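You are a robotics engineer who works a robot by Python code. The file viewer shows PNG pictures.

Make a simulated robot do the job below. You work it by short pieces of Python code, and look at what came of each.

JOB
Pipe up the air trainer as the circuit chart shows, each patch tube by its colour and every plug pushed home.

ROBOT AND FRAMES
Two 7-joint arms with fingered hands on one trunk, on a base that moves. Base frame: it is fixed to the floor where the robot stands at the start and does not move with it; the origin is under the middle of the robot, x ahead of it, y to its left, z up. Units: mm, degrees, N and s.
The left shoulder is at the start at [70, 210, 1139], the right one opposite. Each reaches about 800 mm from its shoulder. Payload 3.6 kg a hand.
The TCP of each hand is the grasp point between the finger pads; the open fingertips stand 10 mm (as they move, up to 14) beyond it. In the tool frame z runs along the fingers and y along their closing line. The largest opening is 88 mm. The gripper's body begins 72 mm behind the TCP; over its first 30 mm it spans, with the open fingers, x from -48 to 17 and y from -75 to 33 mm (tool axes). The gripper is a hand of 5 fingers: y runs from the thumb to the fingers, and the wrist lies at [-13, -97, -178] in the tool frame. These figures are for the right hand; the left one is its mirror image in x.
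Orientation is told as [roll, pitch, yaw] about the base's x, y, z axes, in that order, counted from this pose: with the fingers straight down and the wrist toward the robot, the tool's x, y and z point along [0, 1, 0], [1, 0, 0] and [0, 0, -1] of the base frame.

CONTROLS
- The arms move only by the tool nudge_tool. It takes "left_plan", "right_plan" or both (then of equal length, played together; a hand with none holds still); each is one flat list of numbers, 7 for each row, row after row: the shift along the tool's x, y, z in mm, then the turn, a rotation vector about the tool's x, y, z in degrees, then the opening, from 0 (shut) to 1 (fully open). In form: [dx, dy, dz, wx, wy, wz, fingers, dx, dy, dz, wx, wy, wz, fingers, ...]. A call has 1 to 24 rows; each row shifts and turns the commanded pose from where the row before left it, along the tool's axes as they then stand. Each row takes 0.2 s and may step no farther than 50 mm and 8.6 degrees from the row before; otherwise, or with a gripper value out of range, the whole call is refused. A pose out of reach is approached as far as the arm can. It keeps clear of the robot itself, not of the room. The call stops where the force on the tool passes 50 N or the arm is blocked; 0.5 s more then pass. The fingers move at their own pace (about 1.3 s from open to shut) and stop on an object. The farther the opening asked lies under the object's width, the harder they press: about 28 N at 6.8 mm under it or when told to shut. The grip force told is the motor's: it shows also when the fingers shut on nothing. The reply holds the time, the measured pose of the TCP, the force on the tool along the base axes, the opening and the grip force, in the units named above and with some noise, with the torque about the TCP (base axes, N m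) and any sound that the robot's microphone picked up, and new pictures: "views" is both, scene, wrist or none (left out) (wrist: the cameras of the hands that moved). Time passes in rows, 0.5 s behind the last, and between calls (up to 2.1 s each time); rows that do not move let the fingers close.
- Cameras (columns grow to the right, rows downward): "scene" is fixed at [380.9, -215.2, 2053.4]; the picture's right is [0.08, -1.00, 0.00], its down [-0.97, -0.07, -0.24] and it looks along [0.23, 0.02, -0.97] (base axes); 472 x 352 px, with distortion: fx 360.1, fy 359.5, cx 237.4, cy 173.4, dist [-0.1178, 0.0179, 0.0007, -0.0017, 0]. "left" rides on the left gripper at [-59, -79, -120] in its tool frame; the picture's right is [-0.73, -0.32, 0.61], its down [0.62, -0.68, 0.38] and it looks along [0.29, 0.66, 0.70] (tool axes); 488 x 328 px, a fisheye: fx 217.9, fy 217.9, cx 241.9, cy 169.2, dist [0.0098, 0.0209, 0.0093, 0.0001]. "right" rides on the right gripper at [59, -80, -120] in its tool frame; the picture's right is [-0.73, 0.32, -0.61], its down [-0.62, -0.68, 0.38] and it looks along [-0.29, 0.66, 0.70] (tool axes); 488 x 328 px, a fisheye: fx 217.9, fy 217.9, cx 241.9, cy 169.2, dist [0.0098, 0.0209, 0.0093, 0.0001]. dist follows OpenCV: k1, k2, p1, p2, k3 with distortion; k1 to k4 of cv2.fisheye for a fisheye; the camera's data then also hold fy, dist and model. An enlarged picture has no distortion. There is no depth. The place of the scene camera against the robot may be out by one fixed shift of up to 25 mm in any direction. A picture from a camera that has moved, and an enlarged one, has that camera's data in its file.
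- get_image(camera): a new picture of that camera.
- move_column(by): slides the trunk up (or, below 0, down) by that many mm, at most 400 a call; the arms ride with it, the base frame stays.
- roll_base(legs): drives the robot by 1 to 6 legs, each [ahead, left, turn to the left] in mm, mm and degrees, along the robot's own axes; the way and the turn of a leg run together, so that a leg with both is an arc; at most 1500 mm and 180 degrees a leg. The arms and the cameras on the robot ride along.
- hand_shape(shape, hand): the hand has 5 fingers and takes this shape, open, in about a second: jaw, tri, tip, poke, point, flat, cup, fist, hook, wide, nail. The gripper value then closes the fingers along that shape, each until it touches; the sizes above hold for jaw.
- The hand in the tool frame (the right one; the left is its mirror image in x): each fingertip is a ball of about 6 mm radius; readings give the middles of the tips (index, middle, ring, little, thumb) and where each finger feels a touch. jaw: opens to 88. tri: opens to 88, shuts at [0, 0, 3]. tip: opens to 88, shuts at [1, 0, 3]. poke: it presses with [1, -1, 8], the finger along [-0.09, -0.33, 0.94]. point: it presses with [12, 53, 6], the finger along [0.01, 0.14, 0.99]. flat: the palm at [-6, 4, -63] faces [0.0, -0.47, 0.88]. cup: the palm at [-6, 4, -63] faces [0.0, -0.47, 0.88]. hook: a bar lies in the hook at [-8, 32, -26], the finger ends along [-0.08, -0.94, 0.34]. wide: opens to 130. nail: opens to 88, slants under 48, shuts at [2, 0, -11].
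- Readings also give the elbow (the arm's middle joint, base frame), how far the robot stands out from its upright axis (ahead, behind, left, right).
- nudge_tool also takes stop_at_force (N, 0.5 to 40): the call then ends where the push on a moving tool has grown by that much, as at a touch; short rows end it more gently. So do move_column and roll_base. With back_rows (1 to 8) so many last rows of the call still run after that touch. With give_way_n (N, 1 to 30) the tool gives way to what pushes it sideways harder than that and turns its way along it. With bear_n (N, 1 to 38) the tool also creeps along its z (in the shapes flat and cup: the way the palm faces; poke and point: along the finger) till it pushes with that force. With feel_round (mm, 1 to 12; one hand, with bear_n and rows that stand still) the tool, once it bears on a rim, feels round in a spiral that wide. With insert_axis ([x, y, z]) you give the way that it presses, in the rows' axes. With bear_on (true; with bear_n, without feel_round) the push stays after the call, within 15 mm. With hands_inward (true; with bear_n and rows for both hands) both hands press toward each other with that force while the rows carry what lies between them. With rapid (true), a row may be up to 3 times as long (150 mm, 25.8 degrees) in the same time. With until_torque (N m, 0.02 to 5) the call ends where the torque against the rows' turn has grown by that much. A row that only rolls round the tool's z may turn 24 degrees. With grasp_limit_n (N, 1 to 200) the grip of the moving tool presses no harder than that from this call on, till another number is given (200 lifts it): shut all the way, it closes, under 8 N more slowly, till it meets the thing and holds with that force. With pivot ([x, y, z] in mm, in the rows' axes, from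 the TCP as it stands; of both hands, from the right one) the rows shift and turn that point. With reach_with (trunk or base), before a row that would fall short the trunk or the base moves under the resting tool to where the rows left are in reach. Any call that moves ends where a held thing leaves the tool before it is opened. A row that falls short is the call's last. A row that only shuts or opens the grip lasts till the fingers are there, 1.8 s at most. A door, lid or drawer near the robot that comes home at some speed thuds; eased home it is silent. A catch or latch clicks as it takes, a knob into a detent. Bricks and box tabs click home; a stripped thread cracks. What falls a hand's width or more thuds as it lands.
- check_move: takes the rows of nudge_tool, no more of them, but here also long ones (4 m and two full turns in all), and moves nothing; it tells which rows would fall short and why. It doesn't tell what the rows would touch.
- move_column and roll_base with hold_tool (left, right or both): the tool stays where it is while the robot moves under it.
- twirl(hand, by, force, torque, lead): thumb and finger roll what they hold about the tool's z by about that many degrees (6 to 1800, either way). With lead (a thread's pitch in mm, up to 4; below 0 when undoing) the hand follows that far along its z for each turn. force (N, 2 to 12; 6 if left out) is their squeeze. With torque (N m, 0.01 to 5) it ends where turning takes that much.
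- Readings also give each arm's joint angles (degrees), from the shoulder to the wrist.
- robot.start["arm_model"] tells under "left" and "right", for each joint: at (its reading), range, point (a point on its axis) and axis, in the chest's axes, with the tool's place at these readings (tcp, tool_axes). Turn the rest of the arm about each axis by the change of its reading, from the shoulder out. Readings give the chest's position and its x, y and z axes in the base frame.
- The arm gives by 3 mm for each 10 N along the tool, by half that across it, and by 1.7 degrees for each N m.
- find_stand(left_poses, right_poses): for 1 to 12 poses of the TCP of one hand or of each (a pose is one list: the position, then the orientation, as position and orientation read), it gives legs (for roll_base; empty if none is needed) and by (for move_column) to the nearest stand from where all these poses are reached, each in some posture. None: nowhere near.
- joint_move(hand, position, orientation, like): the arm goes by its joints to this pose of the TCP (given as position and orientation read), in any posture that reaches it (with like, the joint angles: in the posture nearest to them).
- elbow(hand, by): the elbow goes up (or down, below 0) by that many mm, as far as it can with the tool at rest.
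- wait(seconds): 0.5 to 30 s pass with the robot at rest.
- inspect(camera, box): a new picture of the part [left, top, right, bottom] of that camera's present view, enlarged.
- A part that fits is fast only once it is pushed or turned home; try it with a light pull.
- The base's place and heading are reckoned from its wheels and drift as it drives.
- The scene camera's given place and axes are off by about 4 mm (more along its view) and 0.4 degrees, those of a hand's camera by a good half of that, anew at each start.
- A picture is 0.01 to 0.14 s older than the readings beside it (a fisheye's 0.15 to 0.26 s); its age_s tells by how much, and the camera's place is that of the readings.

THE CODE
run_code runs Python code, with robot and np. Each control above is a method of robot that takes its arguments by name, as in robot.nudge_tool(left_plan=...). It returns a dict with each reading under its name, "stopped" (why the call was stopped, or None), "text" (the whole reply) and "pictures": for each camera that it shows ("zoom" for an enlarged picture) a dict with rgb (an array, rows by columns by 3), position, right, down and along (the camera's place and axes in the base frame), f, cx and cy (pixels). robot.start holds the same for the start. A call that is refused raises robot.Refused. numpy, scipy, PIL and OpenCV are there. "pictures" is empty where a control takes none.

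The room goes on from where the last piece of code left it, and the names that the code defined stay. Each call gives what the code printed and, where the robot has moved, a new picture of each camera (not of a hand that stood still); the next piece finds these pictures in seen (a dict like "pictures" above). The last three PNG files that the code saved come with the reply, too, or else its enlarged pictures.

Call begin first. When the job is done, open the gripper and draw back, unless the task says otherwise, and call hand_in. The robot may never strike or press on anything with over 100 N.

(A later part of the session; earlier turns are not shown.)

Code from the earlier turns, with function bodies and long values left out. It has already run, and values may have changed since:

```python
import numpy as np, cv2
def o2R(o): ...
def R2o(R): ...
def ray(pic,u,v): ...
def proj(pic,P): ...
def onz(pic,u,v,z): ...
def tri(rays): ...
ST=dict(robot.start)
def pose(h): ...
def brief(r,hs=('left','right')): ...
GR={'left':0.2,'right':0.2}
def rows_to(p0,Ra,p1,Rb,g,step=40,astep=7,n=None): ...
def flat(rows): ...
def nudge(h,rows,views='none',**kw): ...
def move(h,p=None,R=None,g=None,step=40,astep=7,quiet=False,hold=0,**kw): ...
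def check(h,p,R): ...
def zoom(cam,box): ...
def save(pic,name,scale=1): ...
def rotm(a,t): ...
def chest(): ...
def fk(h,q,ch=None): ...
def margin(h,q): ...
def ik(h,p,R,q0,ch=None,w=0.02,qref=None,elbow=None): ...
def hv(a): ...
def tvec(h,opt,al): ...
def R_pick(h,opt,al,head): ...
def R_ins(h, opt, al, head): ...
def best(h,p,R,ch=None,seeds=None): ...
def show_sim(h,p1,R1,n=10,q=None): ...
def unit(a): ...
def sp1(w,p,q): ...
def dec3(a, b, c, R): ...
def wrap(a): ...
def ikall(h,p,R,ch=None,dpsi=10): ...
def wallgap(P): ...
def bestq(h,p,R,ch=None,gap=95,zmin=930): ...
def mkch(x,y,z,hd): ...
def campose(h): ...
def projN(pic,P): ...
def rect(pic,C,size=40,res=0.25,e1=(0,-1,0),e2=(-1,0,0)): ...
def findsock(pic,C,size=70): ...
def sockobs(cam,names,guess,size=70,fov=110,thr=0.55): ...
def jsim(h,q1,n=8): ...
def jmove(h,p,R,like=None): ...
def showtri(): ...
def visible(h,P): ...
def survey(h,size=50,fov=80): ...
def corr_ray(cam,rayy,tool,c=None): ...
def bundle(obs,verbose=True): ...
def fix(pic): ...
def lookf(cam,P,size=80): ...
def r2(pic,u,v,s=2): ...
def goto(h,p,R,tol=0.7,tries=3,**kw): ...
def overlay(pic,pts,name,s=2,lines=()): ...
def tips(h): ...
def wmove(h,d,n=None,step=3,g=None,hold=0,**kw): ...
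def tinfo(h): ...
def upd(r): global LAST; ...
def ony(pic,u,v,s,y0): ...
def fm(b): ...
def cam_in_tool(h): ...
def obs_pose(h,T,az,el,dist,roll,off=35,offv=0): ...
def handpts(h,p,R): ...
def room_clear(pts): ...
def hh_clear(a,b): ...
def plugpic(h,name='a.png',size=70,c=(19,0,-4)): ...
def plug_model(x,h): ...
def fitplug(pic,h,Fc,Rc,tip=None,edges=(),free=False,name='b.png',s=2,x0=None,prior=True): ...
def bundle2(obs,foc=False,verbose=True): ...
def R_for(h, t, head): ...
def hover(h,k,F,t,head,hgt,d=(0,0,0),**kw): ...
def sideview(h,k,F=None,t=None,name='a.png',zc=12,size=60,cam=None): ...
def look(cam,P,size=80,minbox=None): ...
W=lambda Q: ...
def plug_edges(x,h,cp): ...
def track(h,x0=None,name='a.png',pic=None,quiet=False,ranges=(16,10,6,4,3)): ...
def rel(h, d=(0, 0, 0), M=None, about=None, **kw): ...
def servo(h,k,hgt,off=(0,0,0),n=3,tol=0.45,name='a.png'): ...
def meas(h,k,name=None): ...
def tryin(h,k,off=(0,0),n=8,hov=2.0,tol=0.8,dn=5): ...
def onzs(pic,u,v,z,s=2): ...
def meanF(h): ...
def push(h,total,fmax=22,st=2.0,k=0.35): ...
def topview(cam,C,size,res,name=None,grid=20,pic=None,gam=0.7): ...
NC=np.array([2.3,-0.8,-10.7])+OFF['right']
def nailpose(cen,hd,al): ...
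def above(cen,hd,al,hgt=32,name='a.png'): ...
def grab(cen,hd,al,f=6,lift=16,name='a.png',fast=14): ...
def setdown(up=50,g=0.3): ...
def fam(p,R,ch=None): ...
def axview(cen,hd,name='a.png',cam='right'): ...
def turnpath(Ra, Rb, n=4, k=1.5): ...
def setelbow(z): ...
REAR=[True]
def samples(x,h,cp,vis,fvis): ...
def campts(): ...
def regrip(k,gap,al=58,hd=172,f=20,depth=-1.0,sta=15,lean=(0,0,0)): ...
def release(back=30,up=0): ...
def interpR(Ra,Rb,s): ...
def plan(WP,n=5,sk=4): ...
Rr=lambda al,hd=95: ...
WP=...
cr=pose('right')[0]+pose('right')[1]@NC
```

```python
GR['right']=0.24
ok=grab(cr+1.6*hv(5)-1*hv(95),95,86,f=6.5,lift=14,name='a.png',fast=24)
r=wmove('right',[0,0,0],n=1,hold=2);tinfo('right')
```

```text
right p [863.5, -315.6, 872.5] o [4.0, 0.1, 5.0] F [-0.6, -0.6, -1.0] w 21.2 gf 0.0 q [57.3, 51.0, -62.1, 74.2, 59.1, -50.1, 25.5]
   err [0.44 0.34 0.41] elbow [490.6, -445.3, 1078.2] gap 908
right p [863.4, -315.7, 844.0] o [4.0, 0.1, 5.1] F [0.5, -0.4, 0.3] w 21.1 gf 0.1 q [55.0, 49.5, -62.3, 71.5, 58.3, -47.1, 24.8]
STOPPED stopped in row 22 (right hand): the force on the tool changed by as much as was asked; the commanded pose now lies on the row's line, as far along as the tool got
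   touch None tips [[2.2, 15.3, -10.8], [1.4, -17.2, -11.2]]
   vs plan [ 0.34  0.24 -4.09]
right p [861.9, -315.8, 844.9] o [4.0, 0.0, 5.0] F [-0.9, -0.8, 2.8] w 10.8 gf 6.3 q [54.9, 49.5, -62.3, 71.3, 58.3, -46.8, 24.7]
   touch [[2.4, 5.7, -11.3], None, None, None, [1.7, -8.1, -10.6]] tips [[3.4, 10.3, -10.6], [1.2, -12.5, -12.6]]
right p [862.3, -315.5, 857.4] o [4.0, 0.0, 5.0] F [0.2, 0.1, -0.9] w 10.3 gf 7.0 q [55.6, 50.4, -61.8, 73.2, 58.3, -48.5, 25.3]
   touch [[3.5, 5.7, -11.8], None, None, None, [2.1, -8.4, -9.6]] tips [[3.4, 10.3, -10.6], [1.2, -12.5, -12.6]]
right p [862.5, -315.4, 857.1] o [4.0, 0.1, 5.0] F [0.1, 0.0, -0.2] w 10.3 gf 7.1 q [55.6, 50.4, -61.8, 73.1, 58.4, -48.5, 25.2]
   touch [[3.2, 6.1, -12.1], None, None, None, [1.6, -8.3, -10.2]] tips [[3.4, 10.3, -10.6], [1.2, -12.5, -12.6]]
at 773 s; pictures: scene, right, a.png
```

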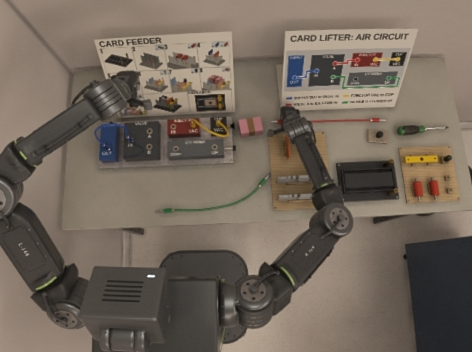

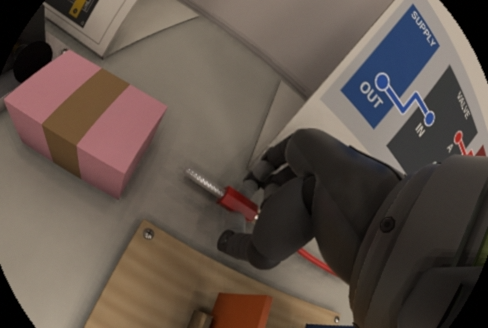

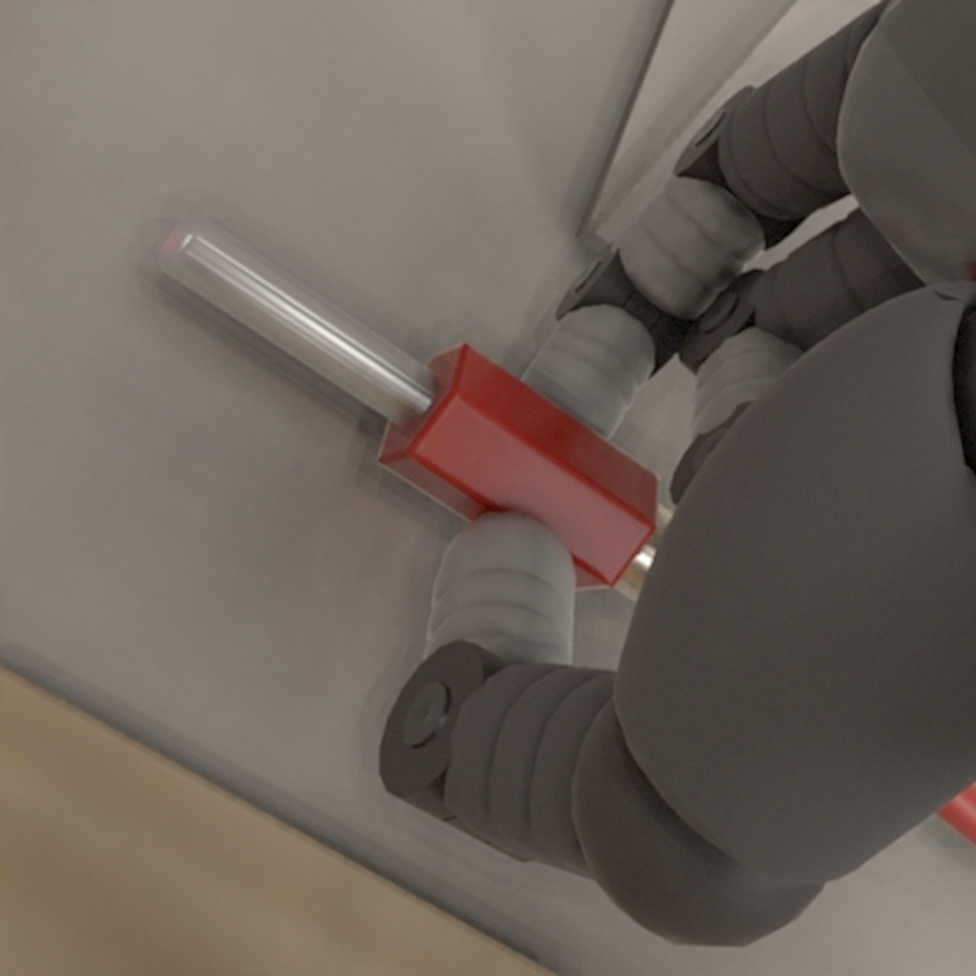

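```python
REAR[0]=True
m=track('right',[17,-1.5,-9,86,0,18],name=None)
WP=[([862,-320,900.],Rr(78)),([862,-330,960.],Rr(62)),([862,-340,1030.],Rr(48))]
for pb,Rb in WP:
    r=move('right',pb,Rb,step=8,astep=3);tinfo('right')
    if r['stopped'] or r['right_grip_width']<5: break
    m=track('right',name='a.png');print('elev',np.degrees(np.arcsin(m['axis'][2])))
topview('scene',[830,-420,857],(640,420),0.6,'b.png',50)
```

```text
plug x [ 17.58  -1.81 -10.15  89.4   -4.52  14.12] score 0.68 tip [47.48 -4.17 -9.84] ym -0.8000000000000005
right p [860.8, -320.0, 901.2] o [11.6, 0.3, 5.1] F [-0.1, -0.7, 0.6] w 8.4 gf 6.8 q [56.9, 53.4, -57.4, 73.9, 69.7, -51.0, 19.9]
   err [-1.2  0.   1.2] ang 0.51
   touch [[2.8, 6.6, -10.7], None, None, None, [2.3, -7.4, -10.1]] tips [[2.9, 8.3, -9.5], [1.6, -12.4, -12.5]]
   plug x [17.51 -1.48 -9.49 89.99 -4.58 17.22] score 0.88 tip [47.41 -3.87 -9.48] ym -0.10000000000000037
elev 11.521185192296835
right p [863.0, -331.2, 960.1] o [28.0, -0.1, 5.1] F [0.4, 1.0, 0.1] w 8.3 gf 6.1 q [57.1, 54.9, -48.3, 68.0, 90.2, -55.2, 9.3]
   err [ 1.  -1.2  0.1] ang 0.14
   touch [[2.7, 6.3, -10.9], None, None, None, [2.1, -7.5, -11.3]] tips [[2.9, 8.3, -9.5], [1.6, -12.4, -12.5]]
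   plug x [17.47 -1.33 -9.38 89.53 -4.01 16.78] score 0.87 tip [47.4  -3.42 -9.14] ym -0.3000000000000001
elev 27.42951413542551
right p [862.2, -340.4, 1029.1] o [42.1, 0.0, 4.7] F [0.6, -0.2, 0.8] w 8.3 gf 6.4 q [60.9, 55.7, -43.2, 62.3, 103.6, -62.3, 7.1]
   err [ 0.2 -0.4 -0.9] ang 0.32
   touch [[3.5, 5.9, -10.5], None, None, None, [3.4, -9.1, -10.8]] tips [[2.9, 8.3, -9.5], [3.0, -12.7, -11.9]]
   plug x [ 18.51  -1.86 -10.63  87.93  -0.5   14.41] score 0.82 tip [48.49 -2.12 -9.55] ym -1.2999999999999996
elev 40.08627964723435
at 779 s; pictures: scene, right, a.png, b.png
```

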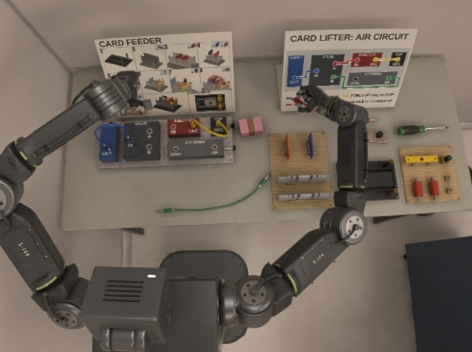

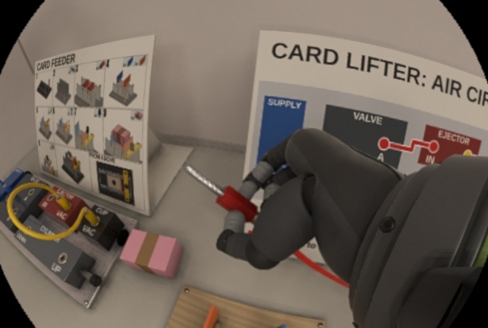

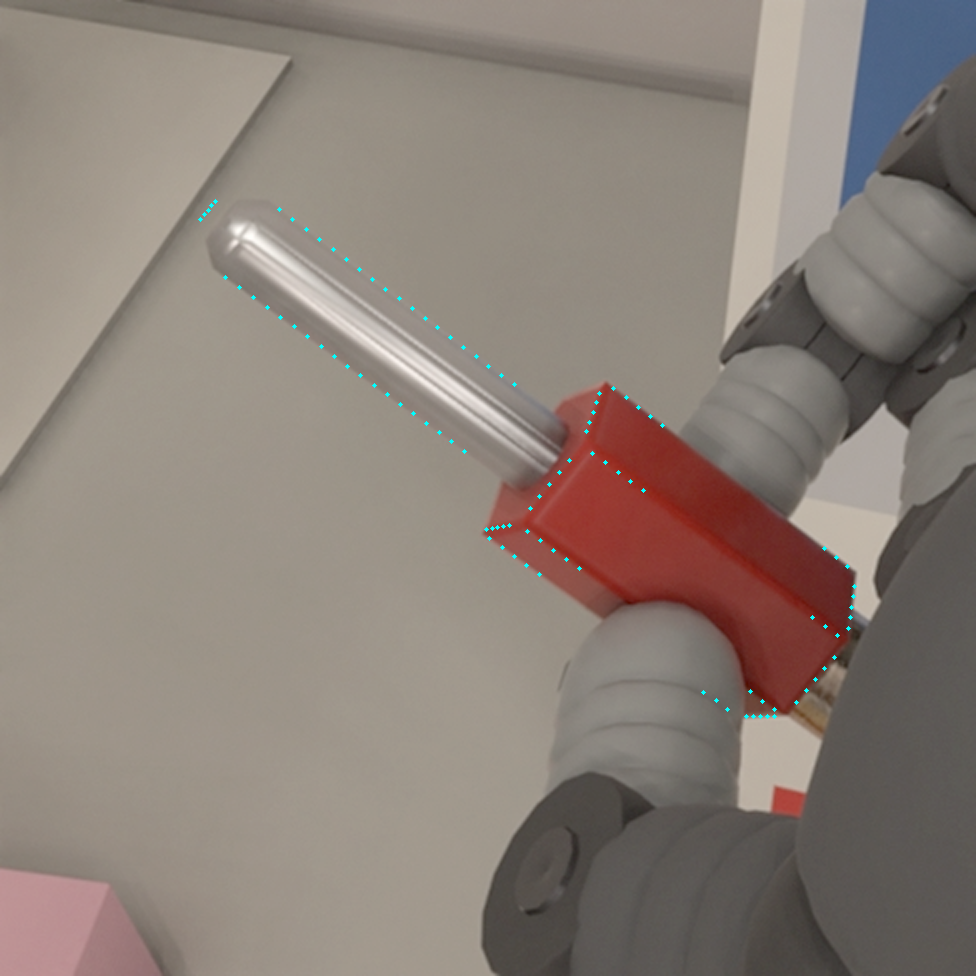

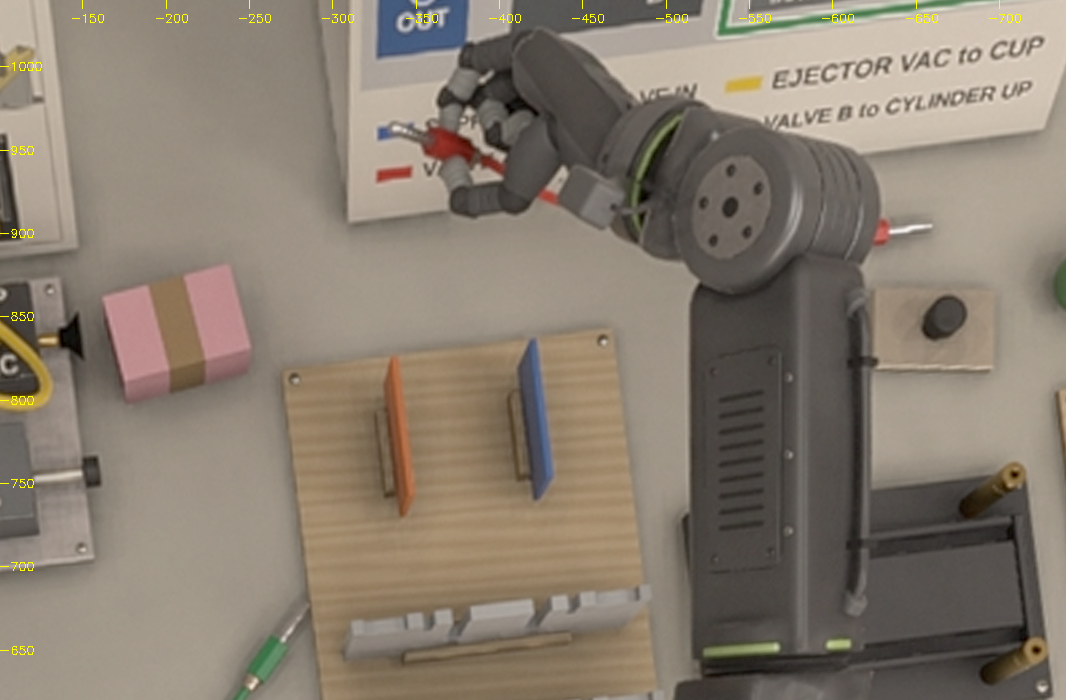

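```python
def chk(name=None):
    tinfo('right');m=track('right',name=name);print('   elev %.0f'%np.degrees(np.arcsin(m['axis'][2])),'w',ST['right_grip_width']);return m
r=upd(robot.move_column(by=50,stop_at_force=10));brief(r,('right',))
r=move('right',None,Rr(39),step=8,astep=2.5);m=chk()
r=upd(robot.move_column(by=70,stop_at_force=10));brief(r,('right',))
r=move('right',pose('right')[0]+[0,10,0],Rr(31),step=8,astep=2.5);m=chk('a.png')
print(ST['chest position'])
topview('scene',[830,-420,857],(640,420),0.6,'b.png',50)
z=lookf('left',[870,-430,980],420);save(cv2.resize(np.asarray(z['rgb'],np.uint8),None,fx=2,fy=2,interpolation=cv2.INTER_CUBIC),'c.png')
```

```text
right p [861.5, -341.4, 1080.0] o [42.1, 0.0, 4.7] F [-0.8, 0.0, -0.4] w 7.9 gf 6.6 q [60.9, 55.7, -43.1, 62.4, 103.5, -62.4, 7.2]
right p [862.1, -339.1, 1079.2] o [50.9, -0.2, 5.1] F [-0.5, -0.3, -1.2] w 8.0 gf 6.6 q [58.3, 53.7, -38.9, 57.2, 110.8, -63.9, 3.3]
   err [ 0.6  2.3 -0.8] ang 0.24
   touch [[3.4, 5.0, -11.5], None, None, None, [2.5, -8.0, -9.4]] tips [[4.0, 8.8, -11.1], [2.4, -13.1, -10.9]]
   plug x [17.34 -1.37 -8.23 86.9  -1.82  9.98] score 0.69 tip [47.28 -2.32 -6.61] ym -1.2
   elev 48 w 8.0
right p [861.2, -340.4, 1149.2] o [50.9, -0.2, 5.1] F [0.1, -0.5, -1.0] w 8.2 gf 6.3 q [58.6, 54.1, -39.7, 57.4, 111.5, -63.6, 3.3]
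right p [862.9, -329.2, 1149.7] o [59.0, -0.1, 5.1] F [0.1, 0.2, -0.5] w 8.2 gf 6.7 q [55.9, 52.1, -36.3, 55.0, 117.0, -63.9, 2.3]
   err [1.7 1.2 0.5] ang 0.14
   touch [[1.5, 5.9, -11.2], None, None, None, [1.8, -8.3, -11.2]] tips [[3.5, 9.0, -10.2], [2.0, -11.9, -11.6]]
   plug x [17.9  -1.37 -9.96 88.15 -1.36 13.46] score 0.59 tip [47.88 -2.09 -8.99] ym -0.9000000000000001
   elev 57 w 8.2
[196.5, -41.6, 1302.2]
at 792 s; pictures: scene, right, left, a.png, b.png, c.png
```

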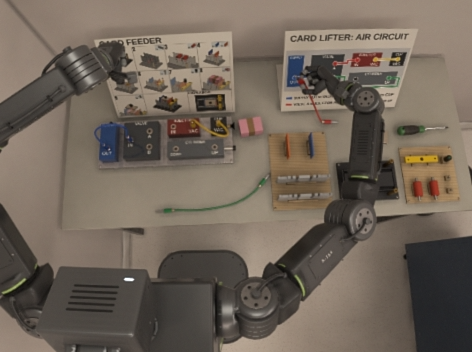

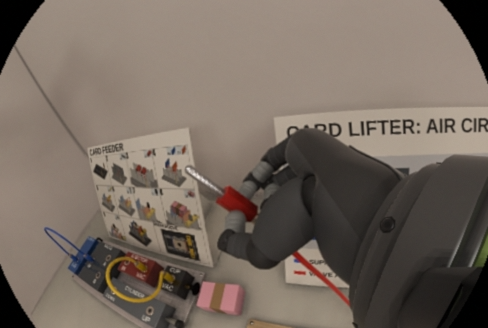

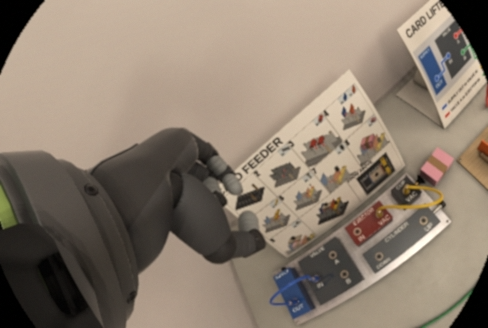

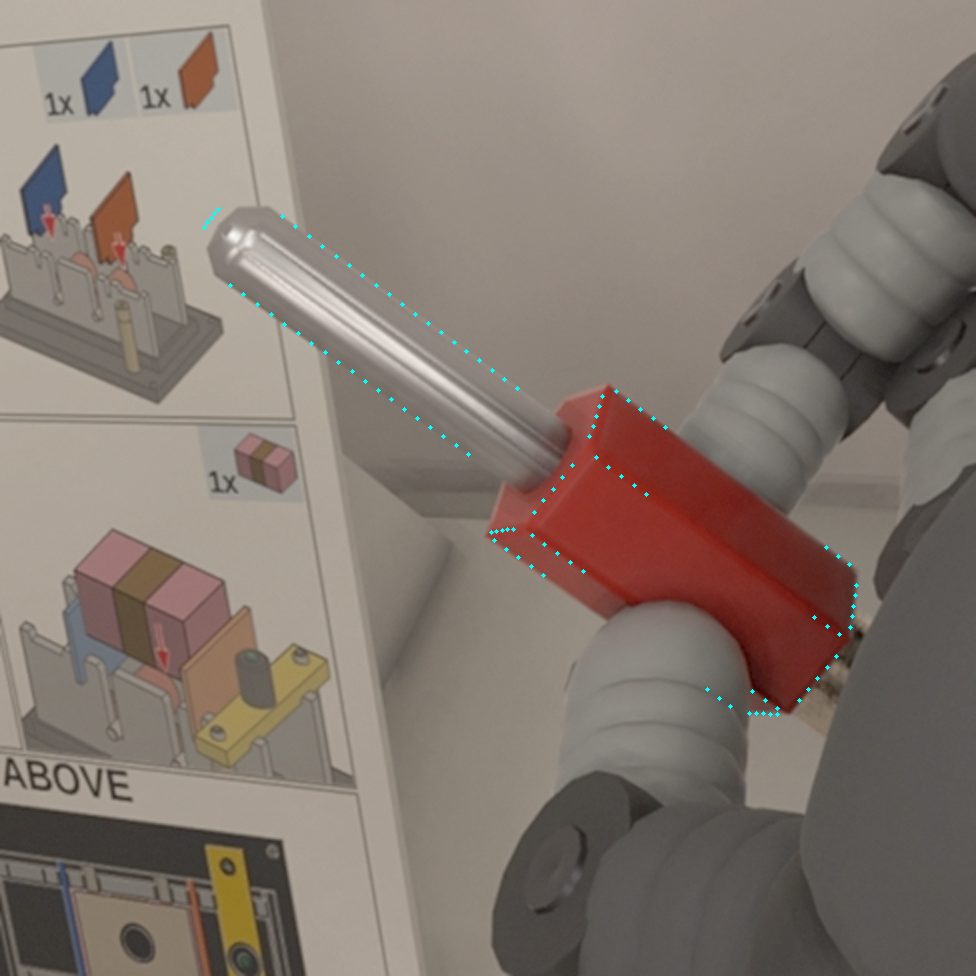

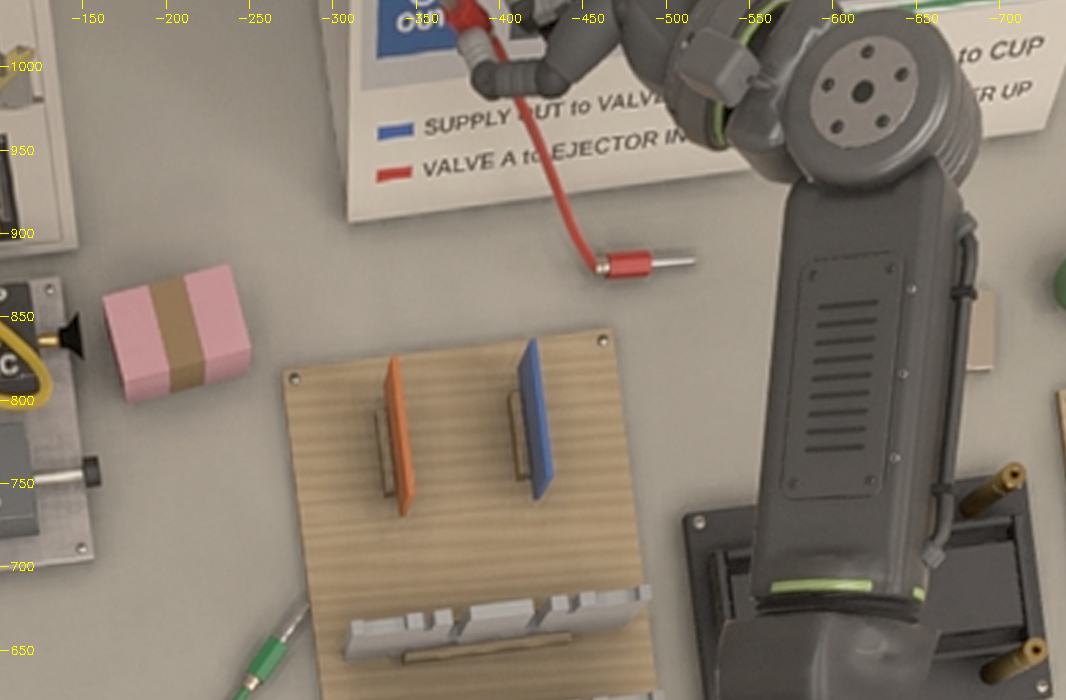

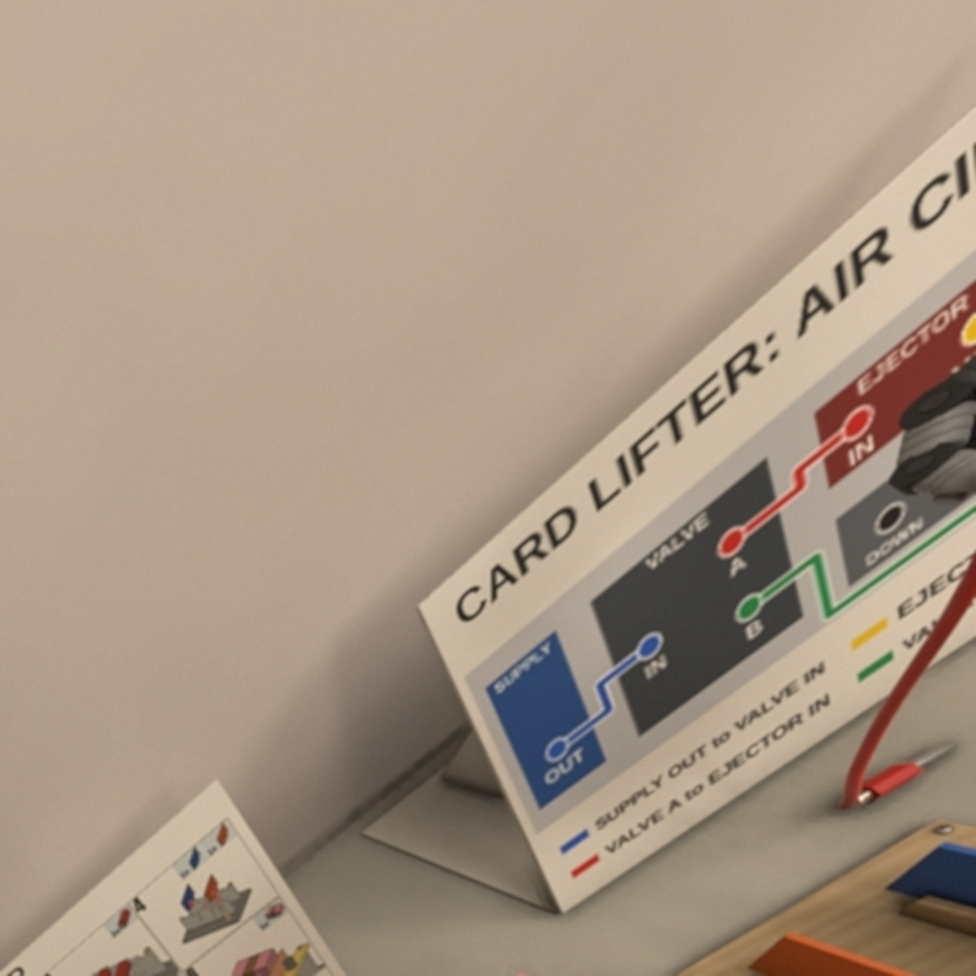

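```python
r=upd(robot.move_column(by=85,stop_at_force=10));brief(r,('right',));m=chk()
r=move('right',pose('right')[0]+[0,0,30],Rr(27),step=5,astep=2);m=chk()
r=wmove('right',[-4,5,55],step=5);m=chk('a.png')
print(ST['chest position'])
topview('scene',[830,-350,950],(640,420),0.6,'b.png',50)
z=lookf('left',[860,-330,960],330);save(cv2.resize(np.asarray(z['rgb'],np.uint8),None,fx=2,fy=2,interpolation=cv2.INTER_CUBIC),'c.png')
```

```text
right p [862.2, -328.1, 1235.9] o [59.0, -0.1, 5.1] F [-0.1, -0.1, -0.2] w 8.2 gf 6.5 q [55.8, 52.2, -36.8, 55.1, 117.5, -63.6, 2.2]
   touch [[1.9, 6.2, -10.5], None, None, None, [2.0, -8.2, -10.6]] tips [[3.5, 9.0, -10.2], [2.0, -11.9, -11.6]]
   plug x [ 17.77  -1.33 -10.5   90.75  -1.27  12.92] score 0.77 tip [ 47.76  -2.   -10.89] ym -0.6999999999999995
   elev 60 w 8.2
right p [860.7, -329.2, 1264.2] o [63.2, 0.3, 5.2] F [0.8, -0.4, 0.4] w 8.2 gf 6.5 q [57.4, 52.4, -35.2, 54.9, 119.1, -65.7, 5.3]
   err [-1.5 -1.1 -1.7] ang 0.41
   touch [[3.2, 5.1, -10.8], None, None, None, [2.4, -8.7, -10.2]] tips [[3.3, 8.7, -11.1], [2.8, -13.7, -10.8]]
   plug x [ 18.    -1.54 -10.39  91.56   0.07   9.53] score 0.84 tip [ 47.98  -1.5  -11.2 ] ym -1.4999999999999998
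   elev 65 w 8.2
right p [856.9, -324.4, 1320.1] o [63.3, 0.4, 5.2] F [-0.3, -0.2, 0.2] w 7.7 gf 6.3 q [62.4, 54.1, -35.3, 58.8, 116.6, -67.6, 13.0]
   touch [[3.3, 4.7, -10.1], None, None, None, [3.2, -7.6, -10.0]] tips [[3.3, 8.7, -11.1], [2.8, -13.7, -10.8]]
   plug x [17.75 -1.13 -9.95 91.5   0.41 10.01] score 0.75 tip [ 47.74  -0.91 -10.74] ym -1.1499999999999997
   elev 65 w 7.7
[197.0, -40.8, 1388.4]
at 806 s; pictures: scene, right, left, a.png, b.png, c.png
```

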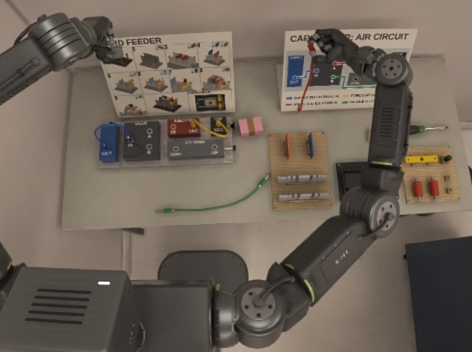

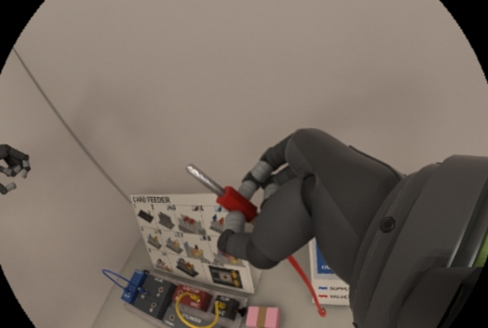

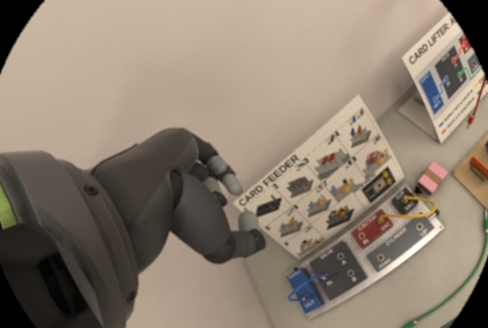

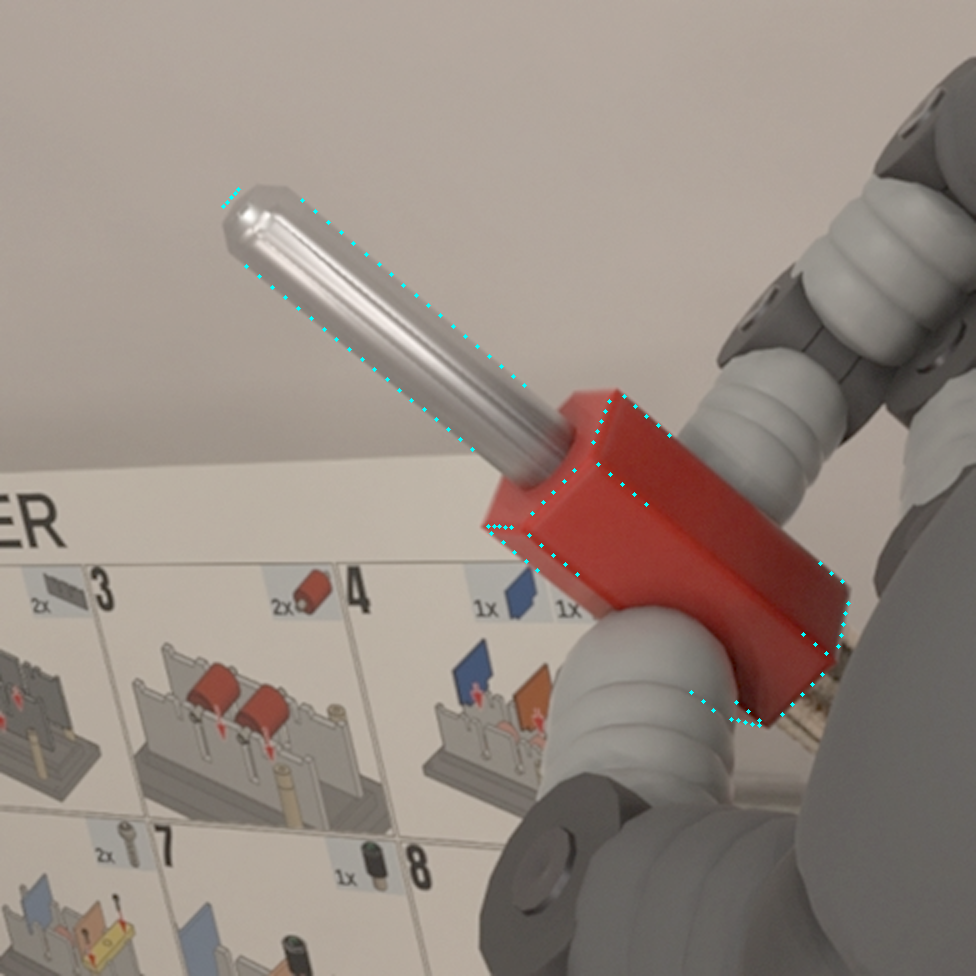

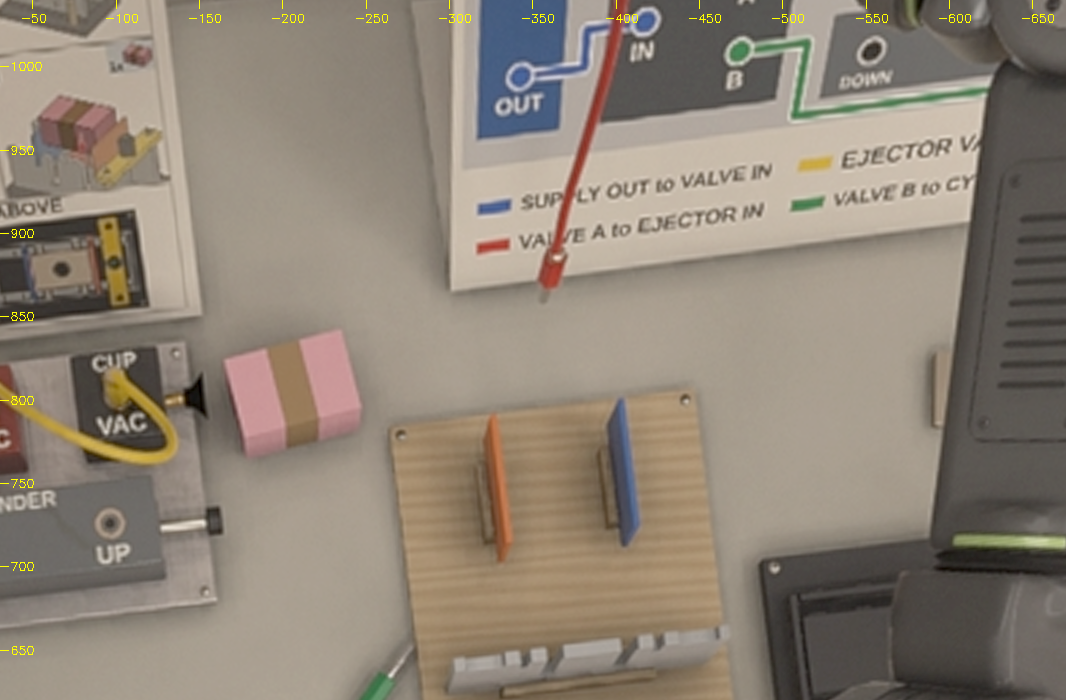

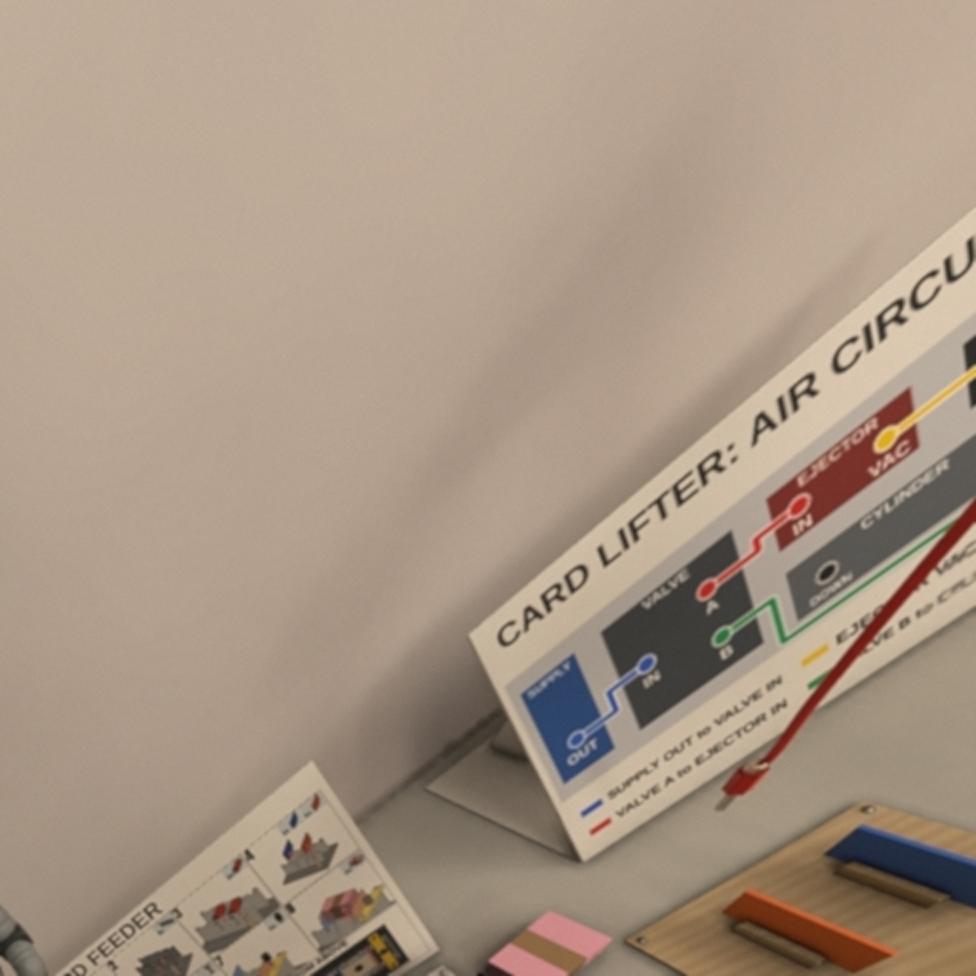

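```python
R27=pose('right')[1]
WP=[([850,-265,1322.],R27),([800,-250,1320.],R27),([724,-228,1310.],Rr(28))]
plan(WP,n=4,sk=8)
for pb,Rb in WP:
    r=move('right',pb,Rb,step=6,astep=2)
    if r['stopped'] or r['right_grip_width']<5: break
upd(robot.wait(seconds=1.5));m=chk()
topview('scene',[730,-200,940],(520,400),0.5,'b.png',20)
z=lookf('left',[730,-240,940],260);save(cv2.resize(np.asarray(z['rgb'],np.uint8),None,fx=2,fy=2,interpolation=cv2.INTER_CUBIC),'c.png')
```

```text
every row is in reach

[ 850. -265. 1322.] [63.3  0.4  5.2] cam [ 774.94 -358.23 1436.38] wrist [ 768.82 -437.93 1391.04]
    3 [ 51.  38.  -5.  71.  87. -78.  26.] [ 511. -406. 1257.]
    26 [ 66.  58. -50.  71. 122. -55.  19.] [ 484. -470. 1331.]
    3 [-62. 124.  44.  71.   7.  42. 164.] [ 485. -466. 1457.]
    2 [-50. 145.   2.  71.  58.  55. 138.] [ 512. -398. 1527.]
[ 800. -250. 1320.] [63.3  0.4  5.2] cam [ 724.94 -343.23 1434.38] wrist [ 718.82 -422.93 1389.04]
    3 [ 40.  39.   1.  88.  87. -77.  35.] [ 477. -419. 1225.]
    31 [ 55.  65. -41.  88. 118. -50.  28.] [ 444. -497. 1321.]
    12 [ -43.  125.   18.   88. -151.  -36.  -32.] [ 455. -471. 1506.]
[ 724. -228. 1310.] [62.  0.  5.] cam [ 647.59 -318.44 1425.72] wrist [ 641.6  -399.1  1382.09]
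    4 [ 24.  40.  10. 110.  85. -77.  44.] [ 424. -431. 1189.]
    33 [ 28.  72. -18. 110. 110. -44.  39.] [ 386. -523. 1310.]
    12 [-44. 101.  37. 110. 151. -24.  10.] [ 385. -531. 1428.]
    14 [-24. 132.  -5. 110.  57.  34. 120.] [ 419. -459. 1562.]
right p [850.7, -263.6, 1322.5] o [63.3, 0.3, 5.2] F [0.0, -0.2, -0.6] w 8.3 gf 6.4 q [61.1, 55.2, -39.8, 71.7, 115.0, -58.2, 22.4]
   err [0.7 1.4 0.5] ang 0.1
right p [800.0, -251.5, 1319.4] o [63.3, 0.3, 5.2] F [-0.3, 0.6, 0.1] w 8.3 gf 6.1 q [52.2, 64.5, -37.5, 89.4, 116.3, -50.3, 29.3]
   err [ 0.  -1.5 -0.6] ang 0.1
right p [722.5, -225.5, 1310.6] o [62.0, -0.1, 4.7] F [0.0, 0.4, -0.2] w 8.4 gf 6.4 q [40.8, 79.1, -35.8, 111.6, 117.5, -36.1, 36.1]
   err [-1.5  2.5  0.6] ang 0.32
   touch [[3.3, 4.9, -11.2], None, None, None, [1.9, -8.0, -10.8]] tips [[3.3, 8.6, -9.7], [1.8, -12.3, -12.2]]
   plug x [ 18.07  -1.87 -12.44  96.33  -2.01   9.79] score 0.77 tip [ 47.86  -2.92 -15.75] ym -1.2499999999999998
   elev 68 w 8.4
at 817 s; pictures: scene, right, b.png, c.png
```

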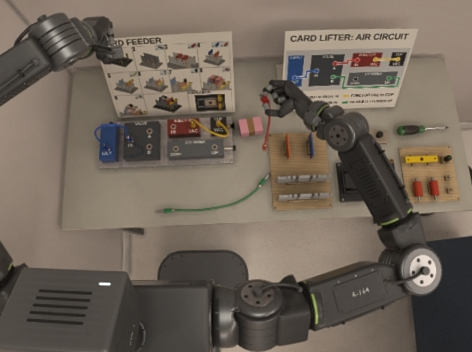

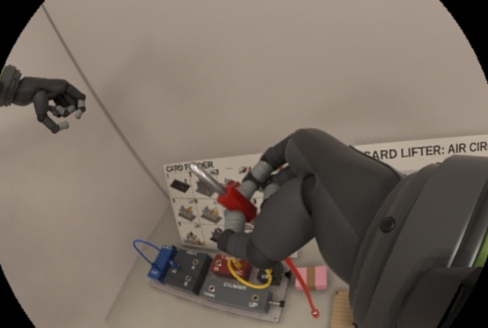

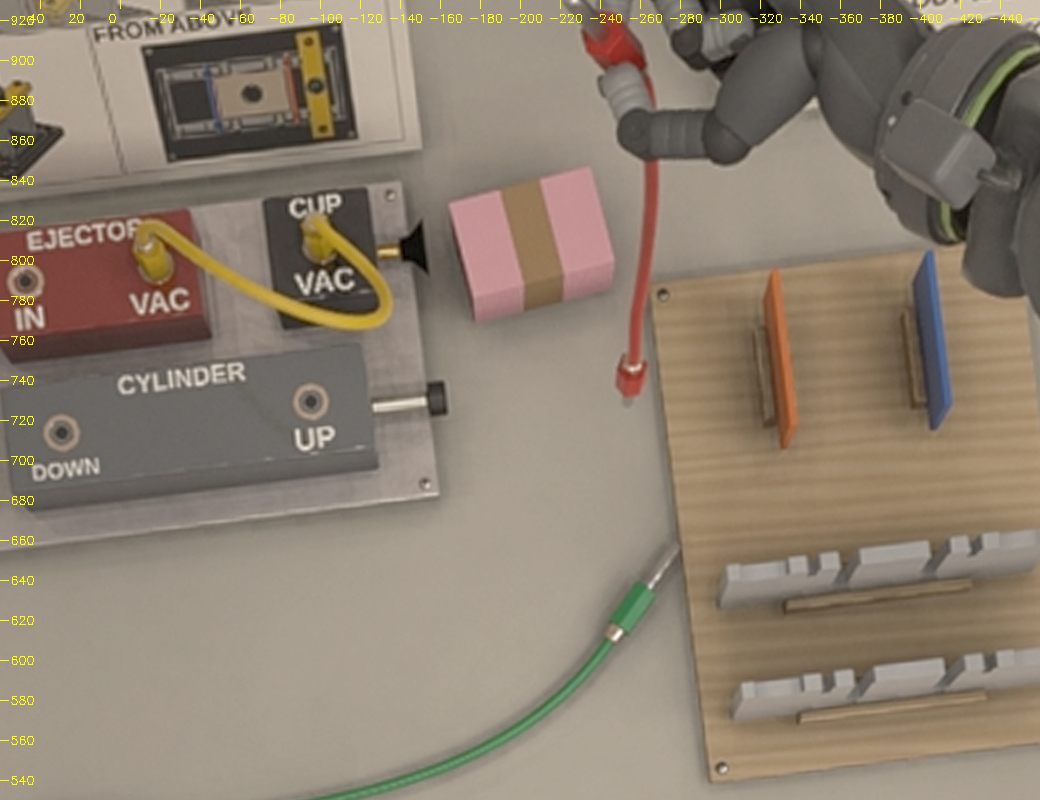

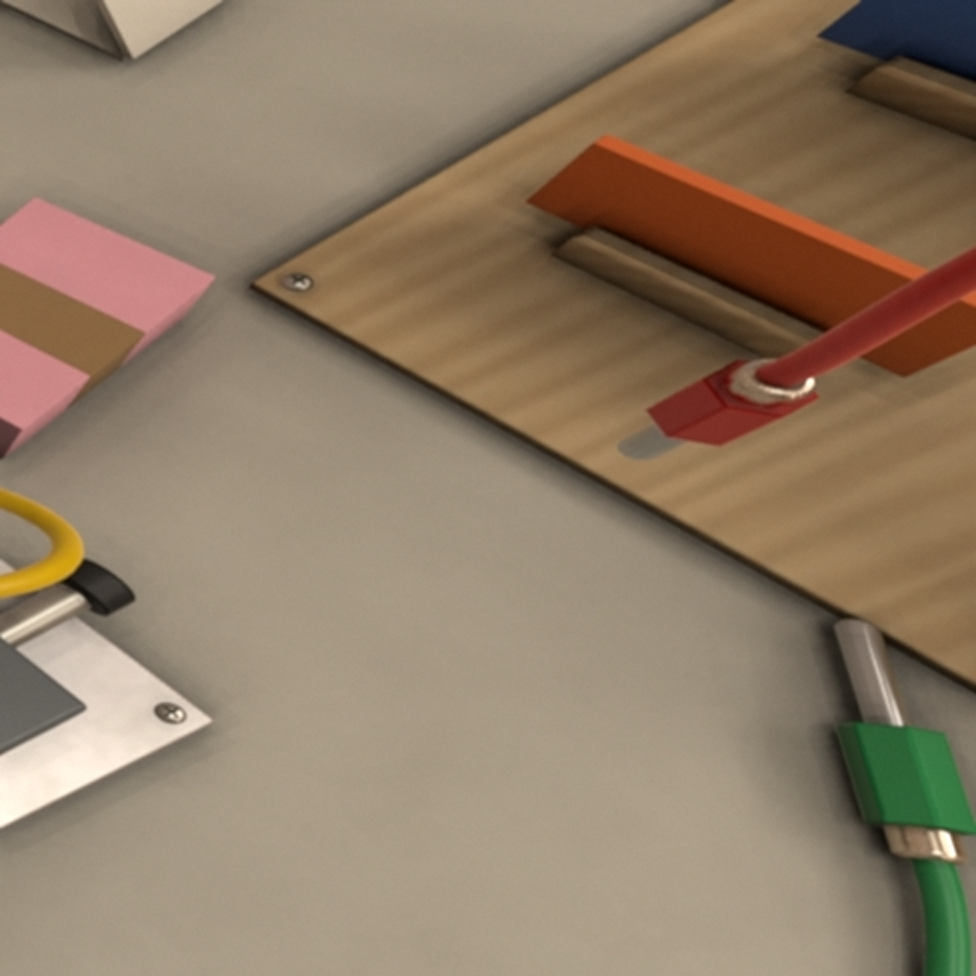

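```python
r=upd(robot.move_column(by=-78,stop_at_force=10));brief(r,('right',))
WP=[([720,-205,1222.],Rr(28)),([720,-175,1203.],Rr(29)),([720,-148,1175.],Rr(30)),([720,-120,1152.],Rr(32))]
for pb,Rb in WP:
    r=move('right',pb,Rb,step=6,astep=2)
    if r['stopped'] or r['right_grip_width']<5: break
m=chk();print(ST['chest position'])
topview('scene',[730,-130,870],(520,400),0.5,'b.png',20)
z=lookf('left',[730,-200,900],300);save(cv2.resize(np.asarray(z['rgb'],np.uint8),None,fx=2,fy=2,interpolation=cv2.INTER_CUBIC),'c.png')
```

```text
right p [723.8, -226.2, 1232.2] o [61.9, -0.3, 4.9] F [0.8, 1.0, -0.4] w 8.3 gf 6.9 q [40.0, 79.0, -35.7, 111.4, 117.9, -35.7, 35.1]
right p [719.6, -206.0, 1221.4] o [61.9, 0.2, 4.9] F [0.3, 0.1, 0.4] w 8.3 gf 6.6 q [40.8, 77.2, -38.1, 114.0, 111.7, -33.7, 40.9]
   err [-0.4 -1.  -0.6] ang 0.24
right p [720.4, -174.6, 1204.8] o [61.0, 0.1, 5.0] F [0.3, 0.7, -1.3] w 8.3 gf 6.5 q [43.0, 72.8, -42.1, 116.1, 99.6, -32.1, 50.1]
   err [0.4 0.4 1.8] ang 0.1
right p [720.6, -147.9, 1175.0] o [60.2, -0.3, 5.0] F [0.5, 0.7, -0.8] w 8.3 gf 6.8 q [42.3, 68.7, -45.7, 117.0, 88.4, -29.8, 56.7]
   err [0.6 0.1 0. ] ang 0.36
right p [718.6, -118.4, 1151.4] o [58.0, 0.1, 4.6] F [-0.9, 0.7, -0.4] w 8.3 gf 6.8 q [42.5, 63.4, -48.2, 118.0, 73.7, -31.8, 67.2]
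   err [-1.4  1.6 -0.6] ang 0.41
   touch [[3.6, 5.1, -11.2], None, None, None, [3.6, -9.0, -10.8]] tips [[3.3, 8.6, -9.7], [1.8, -12.3, -12.2]]
   plug x [ 17.71  -2.16 -12.95  99.32  -3.55   6.68] score 0.73 tip [ 47.25  -4.01 -17.8 ] ym -1.6500000000000001
   elev 67 w 8.3
[196.7, -39.3, 1315.0]
at 830 s; pictures: scene, right, left, b.png, c.png
```

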